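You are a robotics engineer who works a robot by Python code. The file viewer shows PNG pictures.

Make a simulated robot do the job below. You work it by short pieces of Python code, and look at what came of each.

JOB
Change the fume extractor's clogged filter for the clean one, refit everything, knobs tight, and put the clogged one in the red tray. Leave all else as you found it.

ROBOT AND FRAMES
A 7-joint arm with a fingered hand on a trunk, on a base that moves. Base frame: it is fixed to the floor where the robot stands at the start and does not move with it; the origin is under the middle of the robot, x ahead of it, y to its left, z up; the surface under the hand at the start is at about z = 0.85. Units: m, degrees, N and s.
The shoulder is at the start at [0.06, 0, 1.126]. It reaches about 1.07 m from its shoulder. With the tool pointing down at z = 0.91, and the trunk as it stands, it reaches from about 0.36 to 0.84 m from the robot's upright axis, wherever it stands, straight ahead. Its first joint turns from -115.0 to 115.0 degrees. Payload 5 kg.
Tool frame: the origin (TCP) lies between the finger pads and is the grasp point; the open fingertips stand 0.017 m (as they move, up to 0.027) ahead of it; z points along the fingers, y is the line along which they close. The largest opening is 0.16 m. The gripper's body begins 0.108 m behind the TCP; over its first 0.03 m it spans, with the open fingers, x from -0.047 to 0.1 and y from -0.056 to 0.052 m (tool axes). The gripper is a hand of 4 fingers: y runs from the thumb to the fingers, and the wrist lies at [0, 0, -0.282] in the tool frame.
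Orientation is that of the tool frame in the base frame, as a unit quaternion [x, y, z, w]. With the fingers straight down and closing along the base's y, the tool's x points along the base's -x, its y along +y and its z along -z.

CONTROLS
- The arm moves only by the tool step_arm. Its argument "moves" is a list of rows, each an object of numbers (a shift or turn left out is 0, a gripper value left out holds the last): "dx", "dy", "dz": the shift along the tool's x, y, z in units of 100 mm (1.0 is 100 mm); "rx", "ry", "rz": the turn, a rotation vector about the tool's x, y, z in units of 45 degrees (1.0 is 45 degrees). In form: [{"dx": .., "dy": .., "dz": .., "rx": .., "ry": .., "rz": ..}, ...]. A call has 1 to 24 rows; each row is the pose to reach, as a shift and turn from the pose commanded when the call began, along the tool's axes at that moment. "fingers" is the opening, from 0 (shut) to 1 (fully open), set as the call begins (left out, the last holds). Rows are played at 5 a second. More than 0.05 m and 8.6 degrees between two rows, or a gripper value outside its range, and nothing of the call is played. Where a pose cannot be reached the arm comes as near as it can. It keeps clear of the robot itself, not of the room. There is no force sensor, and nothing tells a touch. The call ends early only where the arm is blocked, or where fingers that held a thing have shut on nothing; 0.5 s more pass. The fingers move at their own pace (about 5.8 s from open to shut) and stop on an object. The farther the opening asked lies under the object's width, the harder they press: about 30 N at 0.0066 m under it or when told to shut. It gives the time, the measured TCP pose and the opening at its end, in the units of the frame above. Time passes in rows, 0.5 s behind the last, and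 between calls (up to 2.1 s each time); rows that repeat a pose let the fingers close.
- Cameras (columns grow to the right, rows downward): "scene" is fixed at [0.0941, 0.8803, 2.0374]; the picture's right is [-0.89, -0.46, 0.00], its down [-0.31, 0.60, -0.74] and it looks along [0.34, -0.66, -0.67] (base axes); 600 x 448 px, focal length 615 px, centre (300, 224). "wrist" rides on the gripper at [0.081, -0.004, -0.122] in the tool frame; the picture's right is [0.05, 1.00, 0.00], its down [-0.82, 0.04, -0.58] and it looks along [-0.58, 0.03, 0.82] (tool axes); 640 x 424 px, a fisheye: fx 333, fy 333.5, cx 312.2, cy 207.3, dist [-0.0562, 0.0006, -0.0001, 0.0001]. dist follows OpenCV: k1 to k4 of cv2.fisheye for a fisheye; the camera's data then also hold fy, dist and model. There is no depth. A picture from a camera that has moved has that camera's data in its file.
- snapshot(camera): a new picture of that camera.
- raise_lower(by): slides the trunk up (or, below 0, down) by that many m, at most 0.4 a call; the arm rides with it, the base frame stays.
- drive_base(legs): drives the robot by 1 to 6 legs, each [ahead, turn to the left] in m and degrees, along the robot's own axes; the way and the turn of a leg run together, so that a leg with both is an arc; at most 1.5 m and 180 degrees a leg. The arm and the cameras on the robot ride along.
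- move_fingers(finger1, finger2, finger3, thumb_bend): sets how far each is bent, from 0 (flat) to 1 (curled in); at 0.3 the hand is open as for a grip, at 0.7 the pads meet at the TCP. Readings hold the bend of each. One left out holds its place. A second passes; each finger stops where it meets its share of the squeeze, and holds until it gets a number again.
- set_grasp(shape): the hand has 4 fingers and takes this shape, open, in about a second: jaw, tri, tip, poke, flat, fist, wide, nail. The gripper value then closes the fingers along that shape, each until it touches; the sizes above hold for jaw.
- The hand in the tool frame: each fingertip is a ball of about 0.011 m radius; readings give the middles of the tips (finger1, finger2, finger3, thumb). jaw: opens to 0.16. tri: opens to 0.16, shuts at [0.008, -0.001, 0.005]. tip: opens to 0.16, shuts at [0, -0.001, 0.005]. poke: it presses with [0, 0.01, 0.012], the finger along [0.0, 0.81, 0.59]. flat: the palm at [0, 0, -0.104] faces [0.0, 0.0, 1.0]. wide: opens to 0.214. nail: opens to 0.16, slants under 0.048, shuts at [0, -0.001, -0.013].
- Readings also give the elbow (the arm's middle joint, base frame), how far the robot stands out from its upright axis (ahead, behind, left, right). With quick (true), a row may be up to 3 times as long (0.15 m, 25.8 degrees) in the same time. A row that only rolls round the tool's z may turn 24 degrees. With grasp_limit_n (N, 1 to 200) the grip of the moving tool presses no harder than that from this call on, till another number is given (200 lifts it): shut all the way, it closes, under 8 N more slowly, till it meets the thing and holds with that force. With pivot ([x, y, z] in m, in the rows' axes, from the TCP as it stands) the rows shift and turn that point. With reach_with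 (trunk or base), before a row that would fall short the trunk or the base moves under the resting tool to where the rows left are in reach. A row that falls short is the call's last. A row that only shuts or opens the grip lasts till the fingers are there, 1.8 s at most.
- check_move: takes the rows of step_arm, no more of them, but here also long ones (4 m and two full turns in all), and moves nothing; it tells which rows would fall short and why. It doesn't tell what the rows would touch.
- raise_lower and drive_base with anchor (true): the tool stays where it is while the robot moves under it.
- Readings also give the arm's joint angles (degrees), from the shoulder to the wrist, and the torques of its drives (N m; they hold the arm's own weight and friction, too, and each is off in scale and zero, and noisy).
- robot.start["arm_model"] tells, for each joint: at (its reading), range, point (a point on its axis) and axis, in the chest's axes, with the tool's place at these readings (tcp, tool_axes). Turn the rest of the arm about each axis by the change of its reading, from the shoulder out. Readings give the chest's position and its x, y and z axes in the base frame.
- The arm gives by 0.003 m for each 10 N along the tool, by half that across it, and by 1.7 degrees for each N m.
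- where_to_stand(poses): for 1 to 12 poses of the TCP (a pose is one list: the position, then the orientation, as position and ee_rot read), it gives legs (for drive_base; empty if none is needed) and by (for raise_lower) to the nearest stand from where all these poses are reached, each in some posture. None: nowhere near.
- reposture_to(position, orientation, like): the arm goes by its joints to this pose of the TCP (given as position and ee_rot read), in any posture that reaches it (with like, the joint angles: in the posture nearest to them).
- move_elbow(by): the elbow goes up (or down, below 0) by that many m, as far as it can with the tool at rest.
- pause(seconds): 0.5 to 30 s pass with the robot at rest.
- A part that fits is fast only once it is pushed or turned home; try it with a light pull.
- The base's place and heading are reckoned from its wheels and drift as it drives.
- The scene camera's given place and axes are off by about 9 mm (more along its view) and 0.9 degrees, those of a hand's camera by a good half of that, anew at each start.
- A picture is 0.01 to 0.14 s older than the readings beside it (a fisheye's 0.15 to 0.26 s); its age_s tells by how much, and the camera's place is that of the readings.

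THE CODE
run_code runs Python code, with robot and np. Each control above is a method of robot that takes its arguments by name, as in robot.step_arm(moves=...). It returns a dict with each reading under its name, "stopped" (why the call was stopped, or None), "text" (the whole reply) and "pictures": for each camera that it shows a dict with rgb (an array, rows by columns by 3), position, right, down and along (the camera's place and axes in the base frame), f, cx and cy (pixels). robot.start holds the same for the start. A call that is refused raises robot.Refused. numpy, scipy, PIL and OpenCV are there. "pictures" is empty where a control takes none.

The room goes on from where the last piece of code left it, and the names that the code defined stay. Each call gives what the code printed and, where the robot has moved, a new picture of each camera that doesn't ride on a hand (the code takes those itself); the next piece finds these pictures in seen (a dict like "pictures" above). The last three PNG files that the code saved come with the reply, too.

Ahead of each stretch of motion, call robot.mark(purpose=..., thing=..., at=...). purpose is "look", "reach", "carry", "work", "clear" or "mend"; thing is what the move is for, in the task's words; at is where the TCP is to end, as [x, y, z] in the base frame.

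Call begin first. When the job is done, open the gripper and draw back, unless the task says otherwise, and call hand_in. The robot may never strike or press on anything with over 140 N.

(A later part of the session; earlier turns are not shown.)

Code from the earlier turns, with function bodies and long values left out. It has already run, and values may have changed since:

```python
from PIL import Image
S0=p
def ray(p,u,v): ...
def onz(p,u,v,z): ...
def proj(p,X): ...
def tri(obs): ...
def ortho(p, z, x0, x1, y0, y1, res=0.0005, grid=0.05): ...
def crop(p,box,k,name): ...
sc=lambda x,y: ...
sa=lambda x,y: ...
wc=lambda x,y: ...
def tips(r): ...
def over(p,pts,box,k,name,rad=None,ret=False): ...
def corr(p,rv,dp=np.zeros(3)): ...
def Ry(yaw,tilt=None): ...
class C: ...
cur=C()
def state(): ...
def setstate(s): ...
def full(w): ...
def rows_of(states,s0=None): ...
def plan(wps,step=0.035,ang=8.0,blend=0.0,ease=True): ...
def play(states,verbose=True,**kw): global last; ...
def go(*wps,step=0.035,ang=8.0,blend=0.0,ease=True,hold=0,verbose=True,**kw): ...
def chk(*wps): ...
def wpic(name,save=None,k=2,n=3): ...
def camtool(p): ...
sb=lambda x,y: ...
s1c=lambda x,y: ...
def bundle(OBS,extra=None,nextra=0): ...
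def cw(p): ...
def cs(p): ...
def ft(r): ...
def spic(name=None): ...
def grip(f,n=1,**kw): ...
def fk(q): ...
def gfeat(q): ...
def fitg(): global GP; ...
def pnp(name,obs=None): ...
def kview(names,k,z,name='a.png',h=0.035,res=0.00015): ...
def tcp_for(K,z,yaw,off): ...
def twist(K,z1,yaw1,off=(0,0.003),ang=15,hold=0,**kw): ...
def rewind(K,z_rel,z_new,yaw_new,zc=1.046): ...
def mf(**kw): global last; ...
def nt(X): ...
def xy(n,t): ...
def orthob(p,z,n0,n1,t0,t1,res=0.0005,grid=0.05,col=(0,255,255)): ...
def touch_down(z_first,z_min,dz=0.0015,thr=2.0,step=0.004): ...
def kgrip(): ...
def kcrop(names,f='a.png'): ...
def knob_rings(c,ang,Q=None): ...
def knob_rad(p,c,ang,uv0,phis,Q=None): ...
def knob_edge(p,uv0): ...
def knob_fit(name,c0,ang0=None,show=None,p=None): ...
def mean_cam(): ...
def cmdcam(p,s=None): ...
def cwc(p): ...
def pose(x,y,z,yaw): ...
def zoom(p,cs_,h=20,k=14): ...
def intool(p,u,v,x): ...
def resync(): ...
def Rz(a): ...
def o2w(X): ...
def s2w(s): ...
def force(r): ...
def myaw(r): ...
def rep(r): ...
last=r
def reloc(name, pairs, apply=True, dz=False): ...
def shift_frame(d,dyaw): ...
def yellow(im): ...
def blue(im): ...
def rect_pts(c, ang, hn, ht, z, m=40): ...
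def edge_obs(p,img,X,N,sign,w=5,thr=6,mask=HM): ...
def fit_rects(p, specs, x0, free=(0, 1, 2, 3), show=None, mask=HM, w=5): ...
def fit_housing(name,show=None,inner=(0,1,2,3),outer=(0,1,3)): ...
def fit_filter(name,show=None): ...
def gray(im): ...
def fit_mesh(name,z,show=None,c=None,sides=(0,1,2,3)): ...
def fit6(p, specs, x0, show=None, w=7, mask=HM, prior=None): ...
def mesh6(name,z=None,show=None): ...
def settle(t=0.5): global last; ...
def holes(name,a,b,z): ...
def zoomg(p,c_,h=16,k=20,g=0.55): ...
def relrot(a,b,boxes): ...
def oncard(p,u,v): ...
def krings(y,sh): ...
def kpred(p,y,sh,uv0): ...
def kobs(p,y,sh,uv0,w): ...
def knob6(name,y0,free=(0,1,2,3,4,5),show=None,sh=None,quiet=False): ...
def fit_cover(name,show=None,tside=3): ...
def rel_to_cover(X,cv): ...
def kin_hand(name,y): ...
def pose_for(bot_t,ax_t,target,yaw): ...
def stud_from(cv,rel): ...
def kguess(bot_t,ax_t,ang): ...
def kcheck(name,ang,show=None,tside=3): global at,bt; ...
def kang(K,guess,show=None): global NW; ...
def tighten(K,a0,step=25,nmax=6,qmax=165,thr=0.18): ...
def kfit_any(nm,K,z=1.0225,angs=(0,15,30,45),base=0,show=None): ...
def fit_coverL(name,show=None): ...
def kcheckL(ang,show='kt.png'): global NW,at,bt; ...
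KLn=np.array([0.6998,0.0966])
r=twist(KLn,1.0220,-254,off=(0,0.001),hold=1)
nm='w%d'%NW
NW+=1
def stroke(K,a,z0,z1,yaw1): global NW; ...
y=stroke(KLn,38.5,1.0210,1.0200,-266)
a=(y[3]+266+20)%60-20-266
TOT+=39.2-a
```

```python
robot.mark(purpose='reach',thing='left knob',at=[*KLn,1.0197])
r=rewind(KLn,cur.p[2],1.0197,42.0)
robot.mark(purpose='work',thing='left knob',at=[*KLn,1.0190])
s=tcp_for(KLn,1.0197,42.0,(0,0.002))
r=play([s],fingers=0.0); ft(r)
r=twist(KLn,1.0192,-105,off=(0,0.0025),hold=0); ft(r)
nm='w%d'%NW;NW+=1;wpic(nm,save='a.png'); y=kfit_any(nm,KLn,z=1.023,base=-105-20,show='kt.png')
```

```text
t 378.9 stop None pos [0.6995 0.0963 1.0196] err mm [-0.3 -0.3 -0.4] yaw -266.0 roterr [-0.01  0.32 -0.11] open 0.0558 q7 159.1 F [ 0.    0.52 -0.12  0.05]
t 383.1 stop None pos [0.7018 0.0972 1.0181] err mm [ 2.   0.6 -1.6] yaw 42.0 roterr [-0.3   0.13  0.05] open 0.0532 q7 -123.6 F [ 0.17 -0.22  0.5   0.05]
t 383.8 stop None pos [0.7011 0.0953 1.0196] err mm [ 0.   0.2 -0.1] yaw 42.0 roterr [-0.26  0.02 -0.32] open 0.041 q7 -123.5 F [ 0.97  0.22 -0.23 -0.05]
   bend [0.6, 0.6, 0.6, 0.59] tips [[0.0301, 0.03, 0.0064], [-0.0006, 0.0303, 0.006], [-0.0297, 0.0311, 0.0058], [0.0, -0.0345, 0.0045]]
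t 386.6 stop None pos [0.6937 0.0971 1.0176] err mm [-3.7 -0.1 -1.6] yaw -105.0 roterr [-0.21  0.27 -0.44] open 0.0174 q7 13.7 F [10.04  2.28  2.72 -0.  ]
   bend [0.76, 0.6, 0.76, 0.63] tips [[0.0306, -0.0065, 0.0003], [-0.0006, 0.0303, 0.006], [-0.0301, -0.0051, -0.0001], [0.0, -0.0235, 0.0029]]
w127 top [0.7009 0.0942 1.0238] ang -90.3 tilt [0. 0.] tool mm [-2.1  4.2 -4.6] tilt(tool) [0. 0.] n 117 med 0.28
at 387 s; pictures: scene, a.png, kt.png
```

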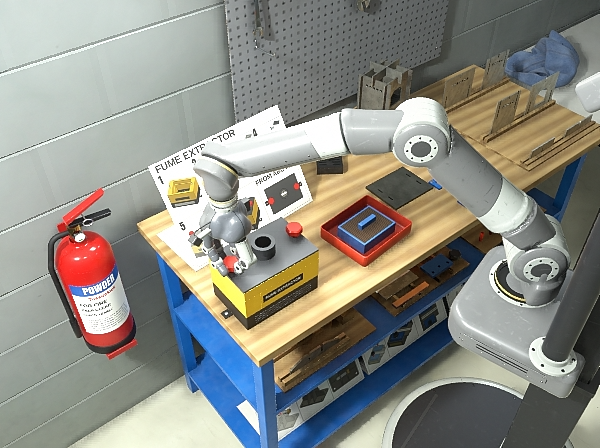

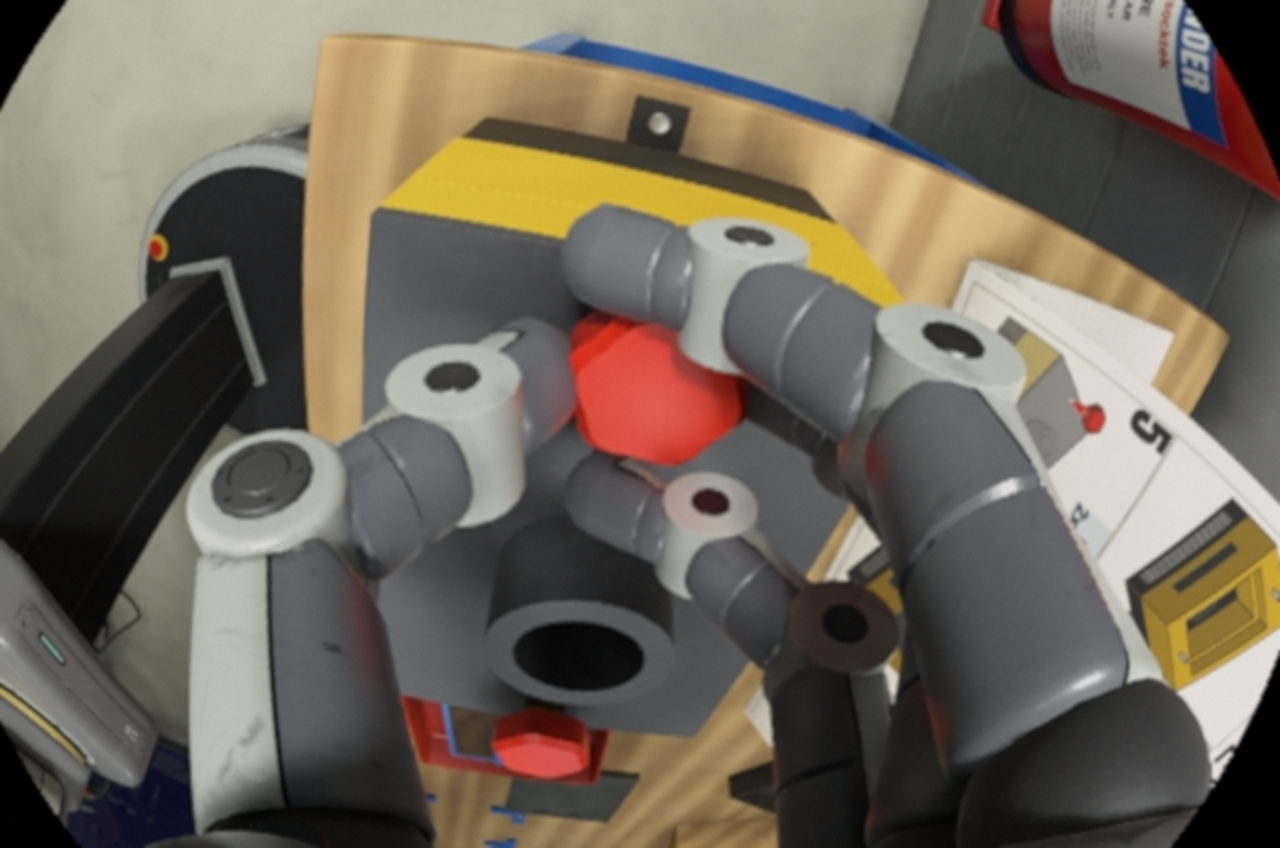

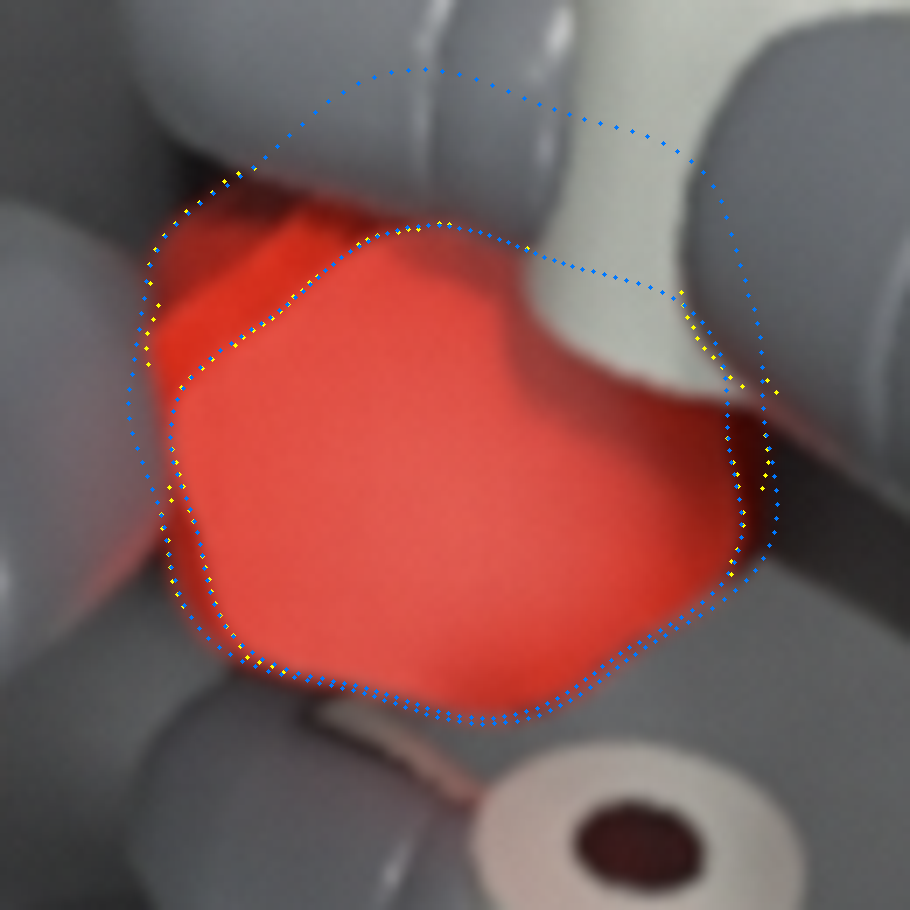

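```python
OFF=(-0.0015,0.005)
a=-90.3
for d in [55,20,15,12,12,12,12,12]:
    if last['joint angles'][6]+d>168: print('limit'); break
    r=twist(KLn,cur.p[2]-0.00125*d/360,cur.yaw-d,off=OFF,ang=12 if d>20 else 6,hold=0)
    nm='w%d'%NW;NW+=1;wpic(nm)
    s=state(); c=s[:3]+Ry(s[3]).apply([-0.002,0.0042,-0.0046])
    y,_=knob6(nm,[*c,a-d,0,0],free=(0,1,2,3),show='kt.png'); print('    adv %.1f'%(a-y[3]),'Tz',force(r)[3]); a=y[3]
    if r['stopped'] or force(r)[3]<-0.53: break
ft(last)
```

```text
t 388.4 stop None pos [0.6965 0.1037 1.0172] err mm [-3.   1.8 -1.8] yaw -160.0 roterr [-0.06  0.34 -0.43] open 0.0158 q7 64.2 F [7.62 1.52 3.81 0.11]
w128 top [0.6997 0.095  1.0238] ang -145.0 tilt [0. 0.] tool mm [-2.2  6.5 -4.8] tilt(tool) [0. 0.] n 95 med 0.20
    adv 54.7 Tz 0.11
t 389.6 stop None pos [0.6989 0.1039 1.0183] err mm [-2.4  2.3 -0.6] yaw -180.0 roterr [-0.    0.46 -0.  ] open 0.0152 q7 81.6 F [ 6.95 -0.05  1.24 -0.01]
w129 top [0.699  0.095  1.0234] ang -165.9 tilt [0. 0.] tool mm [-2.3  6.6 -4.5] tilt(tool) [0. 0.] n 82 med 0.28
    adv 20.9 Tz -0.01
t 390.9 stop None pos [0.7009 0.1024 1.0175] err mm [-1.7  1.4 -1.4] yaw -195.0 roterr [-0.16  0.6  -0.53] open 0.0148 q7 96.1 F [ 5.88 -1.57  2.3  -0.  ]
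w130 top [0.6988 0.0946 1.0243] ang -180.8 tilt [0. 0.] tool mm [-2.   7.2 -5.4] tilt(tool) [0. 0.] n 83 med 0.43
    adv 14.9 Tz -0.0
t 392.8 stop None pos [0.7027 0.1023 1.0177] err mm [-0.7  1.9 -1.1] yaw -207.0 roterr [-0.03  0.36 -0.33] open 0.0127 q7 106.6 F [ 2.57 -3.77  2.21 -0.08]
w131 top [0.6987 0.0949 1.0242] ang -191.3 tilt [0. 0.] tool mm [-1.7  7.  -5.3] tilt(tool) [0. 0.] n 94 med 0.31
    adv 10.6 Tz -0.08
t 393.7 stop None pos [0.7025 0.1014 1.0173] err mm [-1.6  1.9 -1.5] yaw -219.0 roterr [ 0.11 -0.04 -0.31] open 0.0128 q7 117.4 F [ 3.12 -2.33  1.79  0.01]
w132 top [0.698  0.0953 1.0235] ang -203.4 tilt [0. 0.] tool mm [-2.   7.2 -4.7] tilt(tool) [0. 0.] n 99 med 0.22
    adv 12.1 Tz 0.01
t 394.6 stop None pos [0.7052 0.102  1.0181] err mm [ 0.5  3.5 -0.7] yaw -231.0 roterr [0.2  0.16 0.13] open 0.0123 q7 127.5 F [ 2.01 -1.51  1.68 -0.04]
w133 top [0.6977 0.0959 1.0227] ang -214.8 tilt [0. 0.] tool mm [-2.3  7.1 -3.9] tilt(tool) [0. 0.] n 99 med 0.19
    adv 11.4 Tz -0.04
t 395.7 stop None pos [0.7053 0.0995 1.0173] err mm [ 0.4  2.  -1.4] yaw -243.0 roterr [ 0.1  -0.06 -0.03] open 0.0123 q7 138.3 F [ 0.08 -4.61  3.55 -0.21]
w134 top [0.6978 0.0963 1.0227] ang -225.4 tilt [0. 0.] tool mm [-2.2  6.9 -4. ] tilt(tool) [0. 0.] n 90 med 0.18
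    adv 10.6 Tz -0.21
t 396.7 stop None pos [0.7064 0.099  1.0169] err mm [ 1.4  2.5 -1.8] yaw -255.0 roterr [ 0.25 -0.05  0.36] open 0.0123 q7 148.2 F [ 0.52 -3.51  2.92 -0.33]
w135 top [0.6976 0.0968 1.0228] ang -236.8 tilt [0. 0.] tool mm [-2.3  7.1 -4.1] tilt(tool) [0. 0.] n 89 med 0.20
    adv 11.4 Tz -0.33
   bend [0.77, 0.58, 0.77, 0.65] tips [[0.03, -0.01, 0.0003], [-0.0007, 0.0335, 0.0068], [-0.029, -0.0078, -0.0002], [-0.0003, -0.0209, 0.0032]]
at 397 s; pictures: scene, kt.png
```

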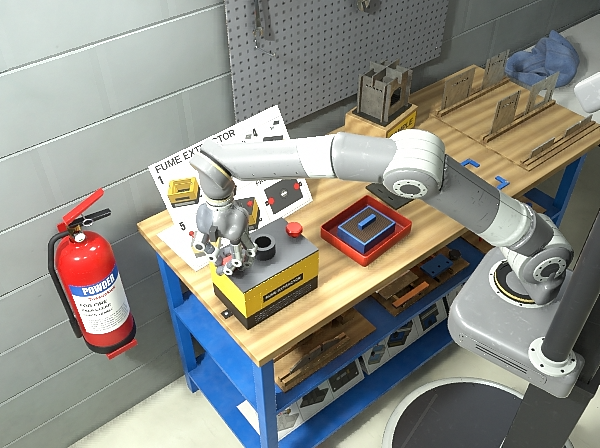

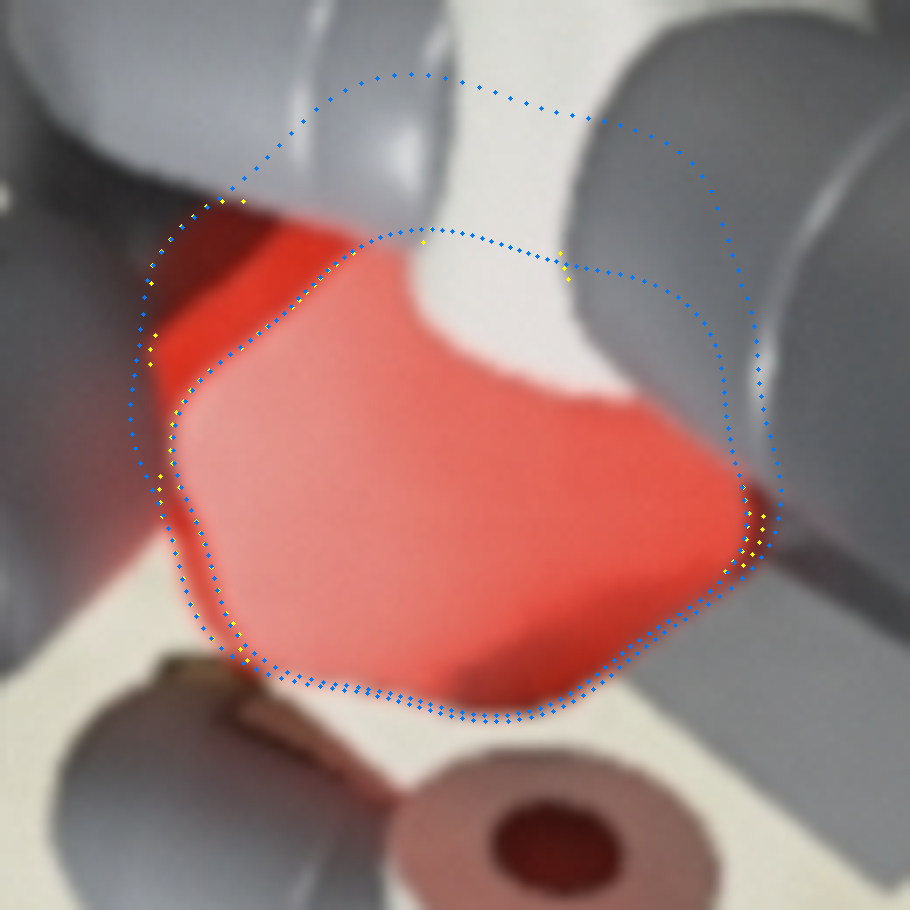

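```python
r=twist(KLn,cur.p[2],cur.yaw-22,off=OFF,ang=6,hold=1); ft(r)
nm='w%d'%NW;NW+=1;wpic(nm,save='a.png')
s=state(); c=s[:3]+Ry(s[3]).apply([-0.002,0.007,-0.0042])
y,_=knob6(nm,[*c,a-19,0,0],free=(0,1,2,3),show='kt.png'); print('    adv %.1f'%(a-y[3]),'Tz',force(r)[3]); a=y[3]; print(r['joint torques'])
```

```text
t 398.1 stop None pos [0.7053 0.0957 1.0177] err mm [ 0.8  1.2 -1. ] yaw -277.0 roterr [ 0.07 -0.25  1.  ] open 0.0113 q7 166.2 F [-3.4  -1.5   3.49 -0.59]
   bend [0.77, 0.59, 0.77, 0.65] tips [[0.03, -0.01, 0.0003], [-0.0001, 0.0325, 0.007], [-0.029, -0.0078, -0.0002], [0.0001, -0.0219, 0.0048]]
w136 top [0.6987 0.0996 1.0198] ang -252.9 tilt [0. 0.] tool mm [-4.3  6.5 -1.2] tilt(tool) [0. 0.] n 95 med 0.14
    adv 16.1 Tz -0.59
[1.4, -30.38, -7.07, -10.92, -0.08, 0.94, 0.58]
at 398 s; pictures: scene, a.png, kt.png
```

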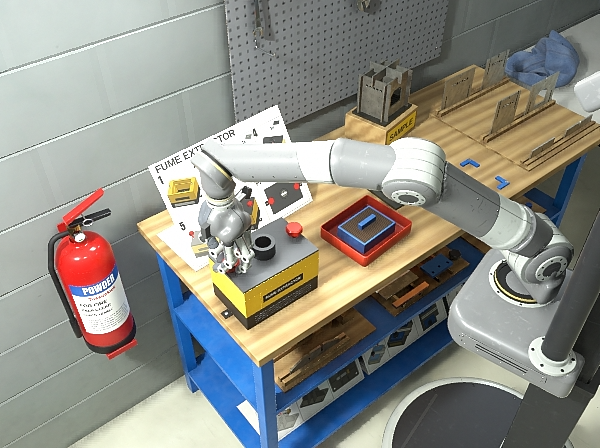

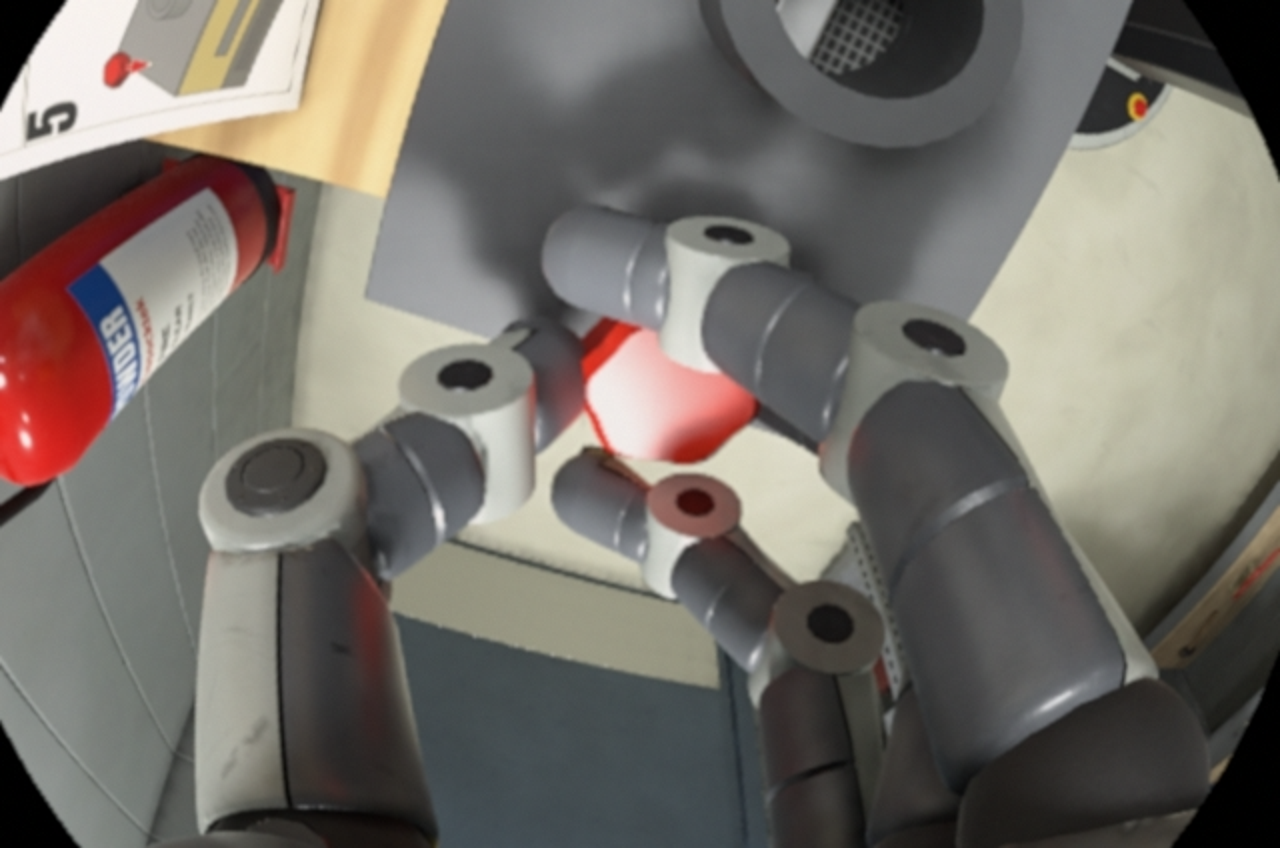

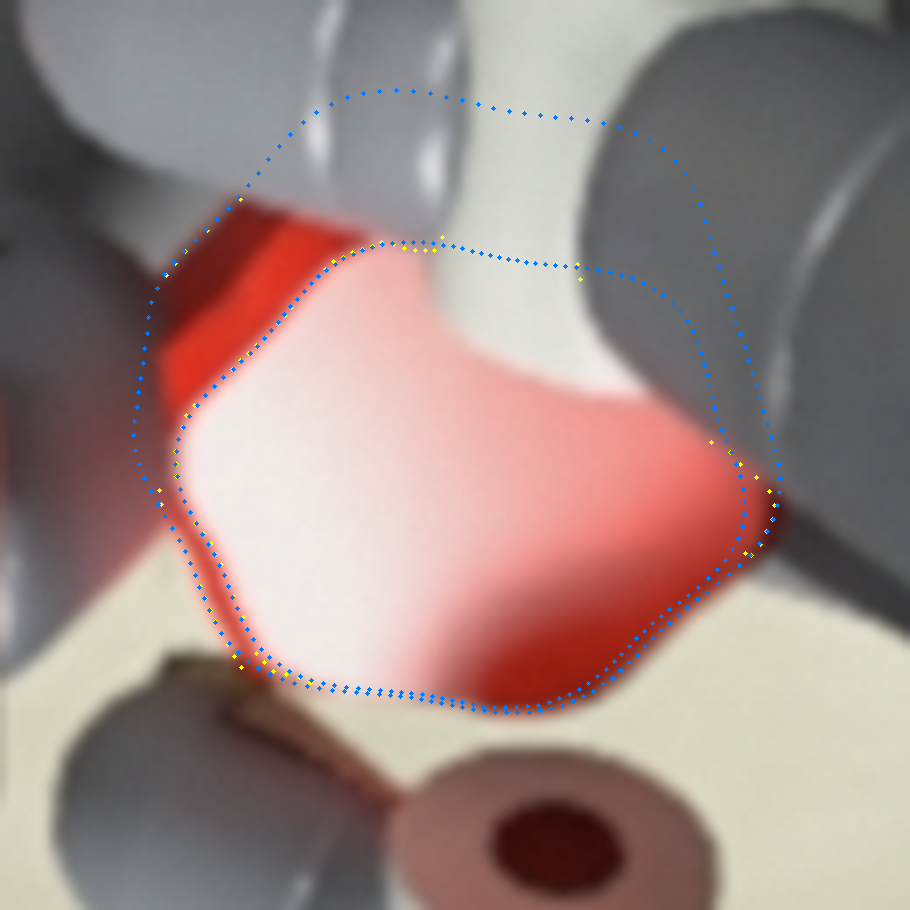

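```python
robot.mark(purpose='clear',thing='left knob',at=[0.56,-0.10,1.16])
s=state(); t=s.copy(); t[:2]=KLn; t[2]=1.0195
r=play([s,s,(s+t)/2,t,t,t,t,t],fingers=0.38); ft(r)
nm='w%d'%NW;NW+=1;wpic(nm,save='a.png'); y=kfit_any(nm,KLn,z=1.0225,base=-275,show='kt.png')
```

```text
t 401.1 stop None pos [0.6989 0.0976 1.0198] err mm [-0.9  1.   0.3] yaw -277.0 roterr [ 0.08 -0.09  0.03] open 0.0611 q7 165.0 F [-0.06  0.2  -0.08 -0.05]
   bend [0.55, 0.55, 0.55, 0.55] tips [[0.03, 0.041, 0.0063], [0.0001, 0.0414, 0.0057], [-0.0301, 0.0418, 0.0058], [-0.0003, -0.0433, 0.0035]]
w137 top [0.7005 0.0968 1.0222] ang -251.1 tilt [0. 0.] tool mm [-0.3 -0.7 -2.7] tilt(tool) [0. 0.] n 221 med 0.20
at 401 s; pictures: scene, a.png, kt.png
```

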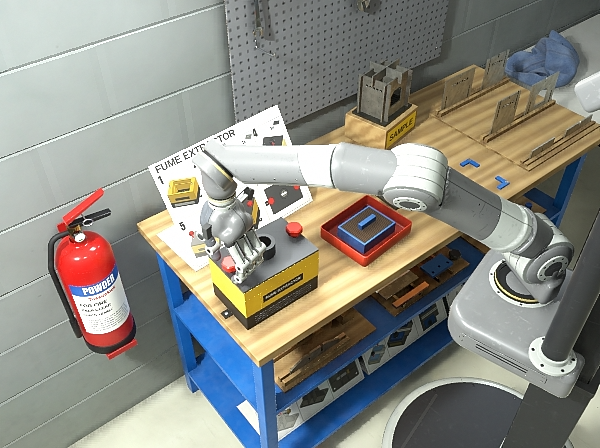

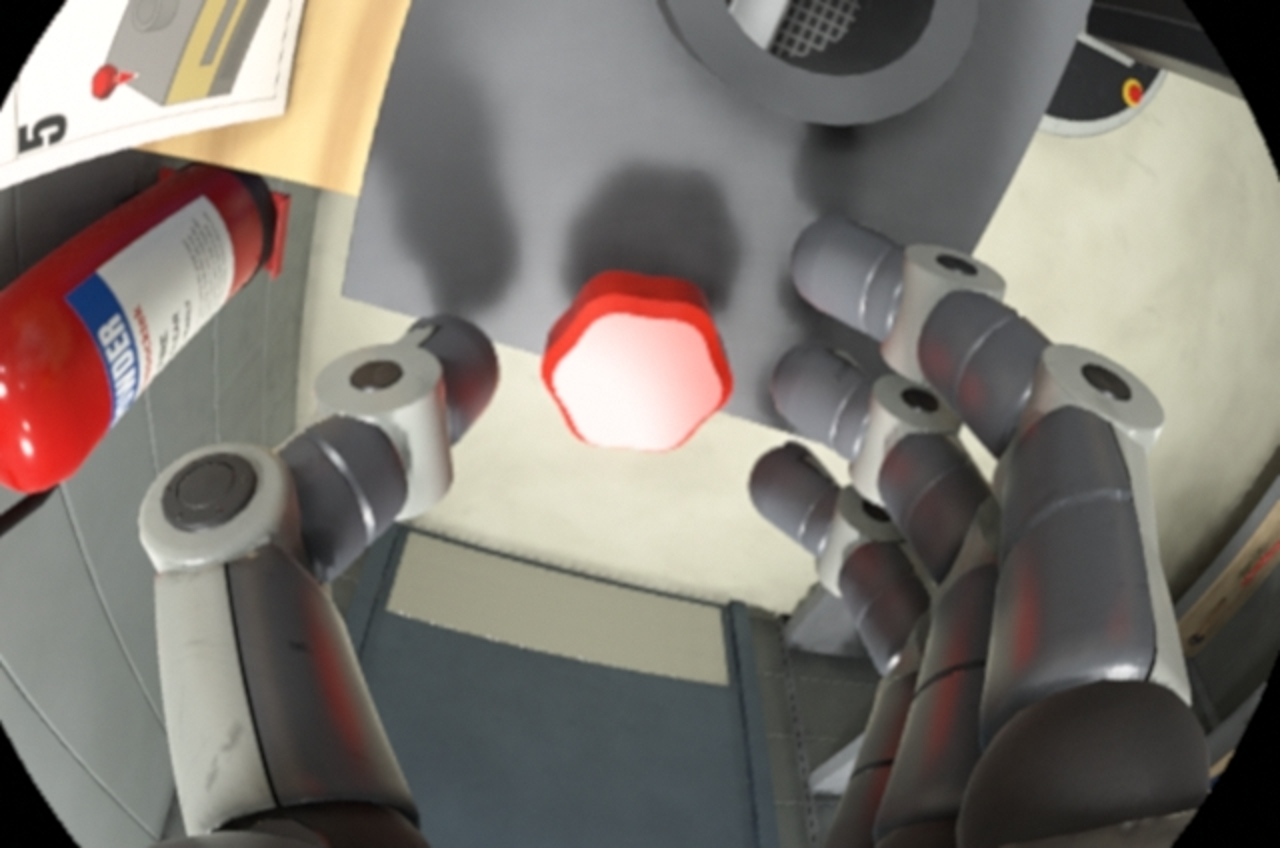

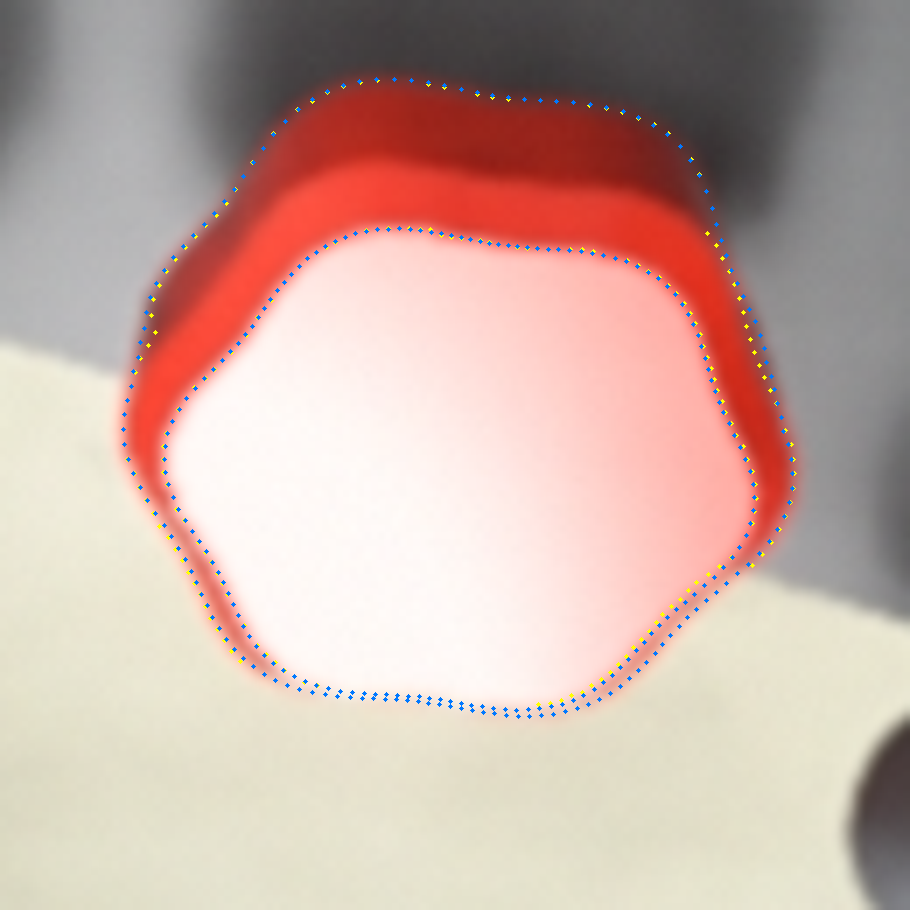

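```python
wps=[[*KLn,1.075,-275],[0.66,0.03,1.14,-268],[0.55,-0.11,1.17,-262]]
c=chk(*wps)
if 'every row' in c['text']:
    r=go(*wps,step=0.03,blend=0.8,hold=1,fingers=0.45)
wpic('wend',save='wend.png')
ps=robot.snapshot(camera='scene')['pictures']['scene']
s0=S0['rgb'] if isinstance(S0,dict) else S0
Image.fromarray(np.asarray(s0).astype(np.uint8)).resize((1200,896),Image.BICUBIC).save('s_start.png')
Image.fromarray(ps['rgb']).resize((1200,896),Image.BICUBIC).save('s_end.png')
```

```text
every row is in reach
fingertips at the last pose, as now bent (base frame): [[0.51, -0.151, 1.164], [0.505, -0.121, 1.164], [0.502, -0.092, 1.164], [0.589, -0.11, 1.166]]
t 404.2 stop None pos [ 0.5504 -0.109   1.1728] err mm [0.4 1.  2.8] yaw -262.0 roterr [ 0.16  0.01 -0.13] open 0.0713 q7 144.7 F [-0.18 -0.01  0.37  0.03]
at 404 s; pictures: scene, wend.png, s_start.png, s_end.png
```

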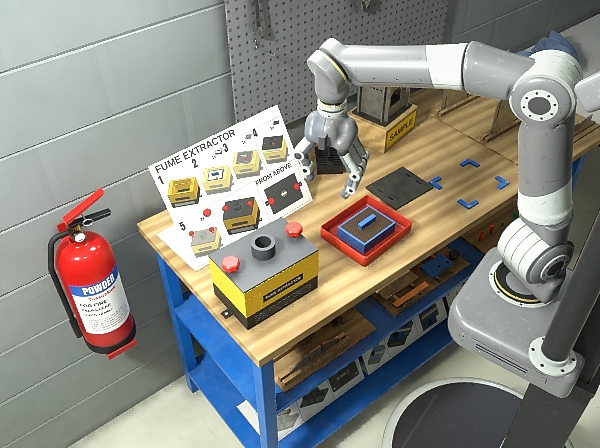

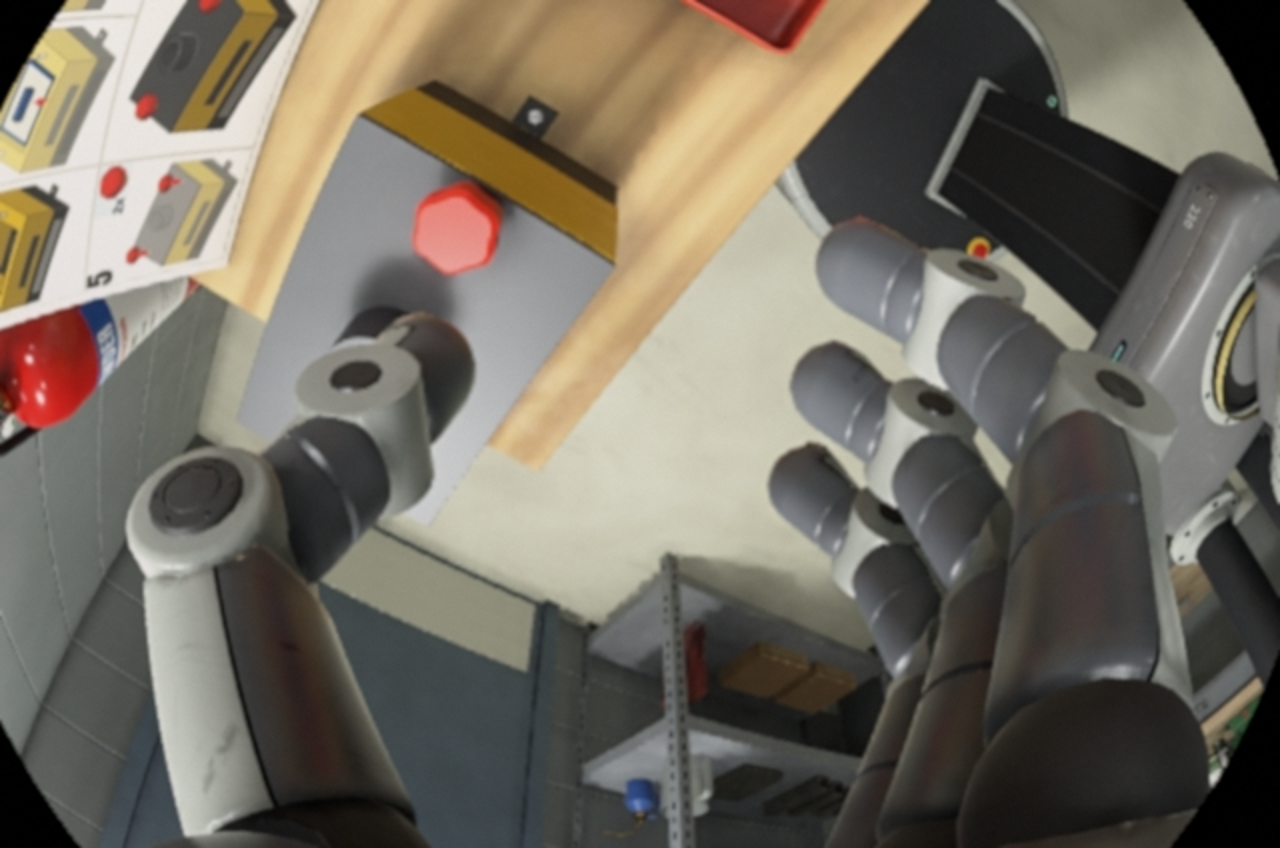

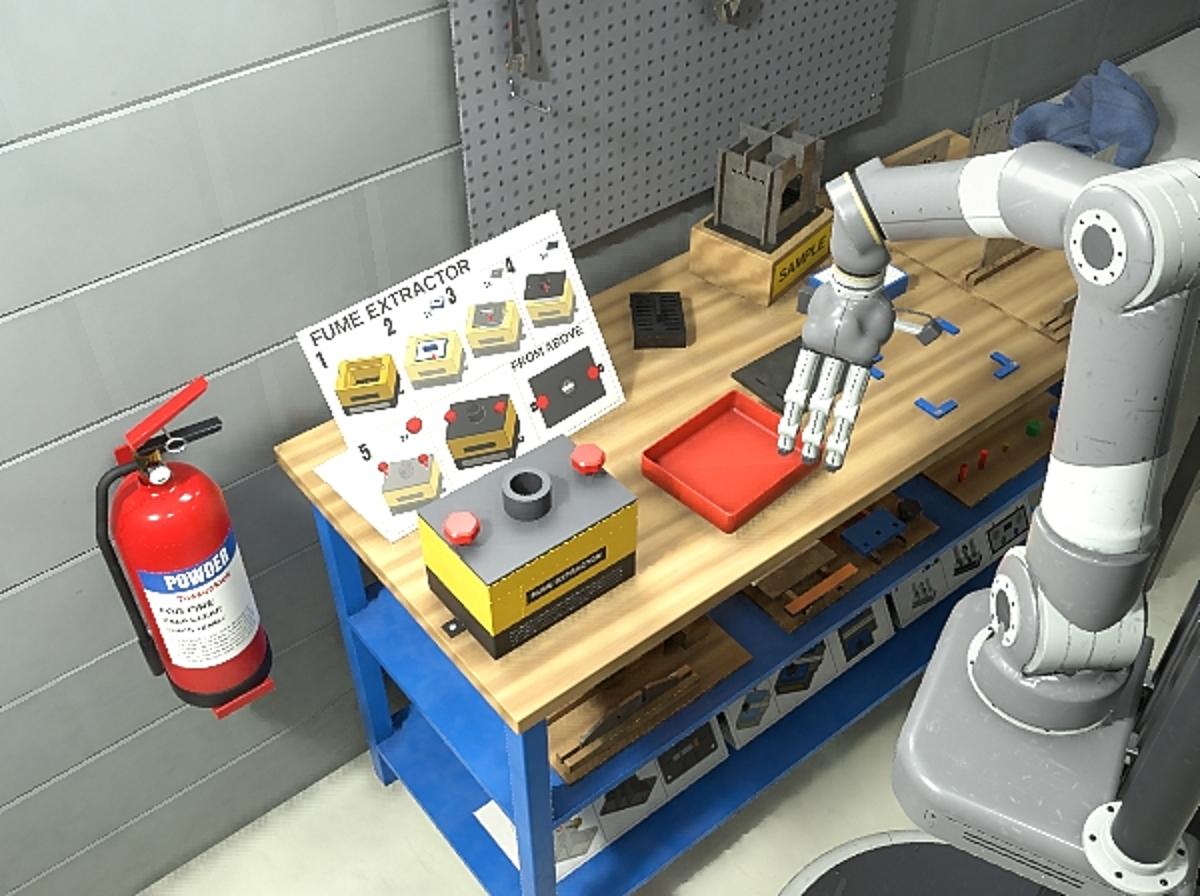

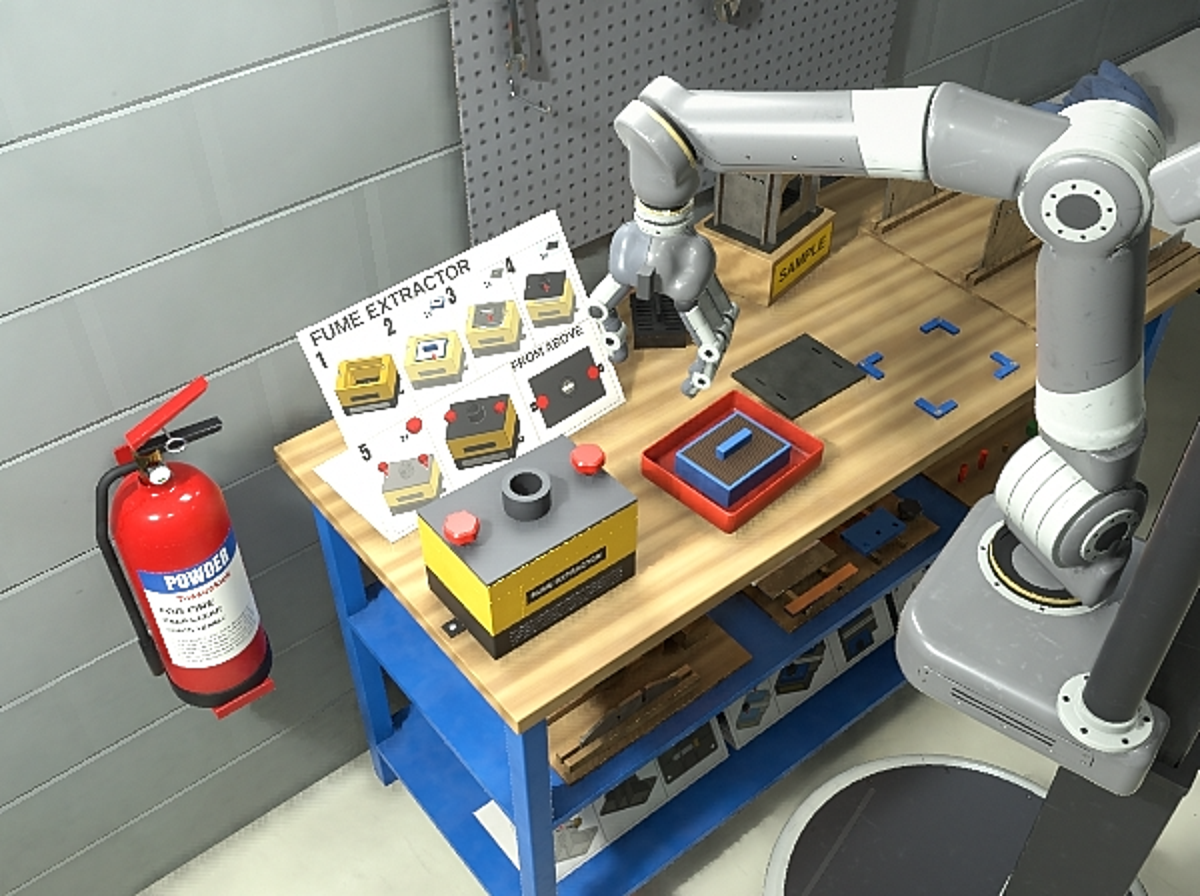

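Request:
hand_in()

```text
Handed in.
```

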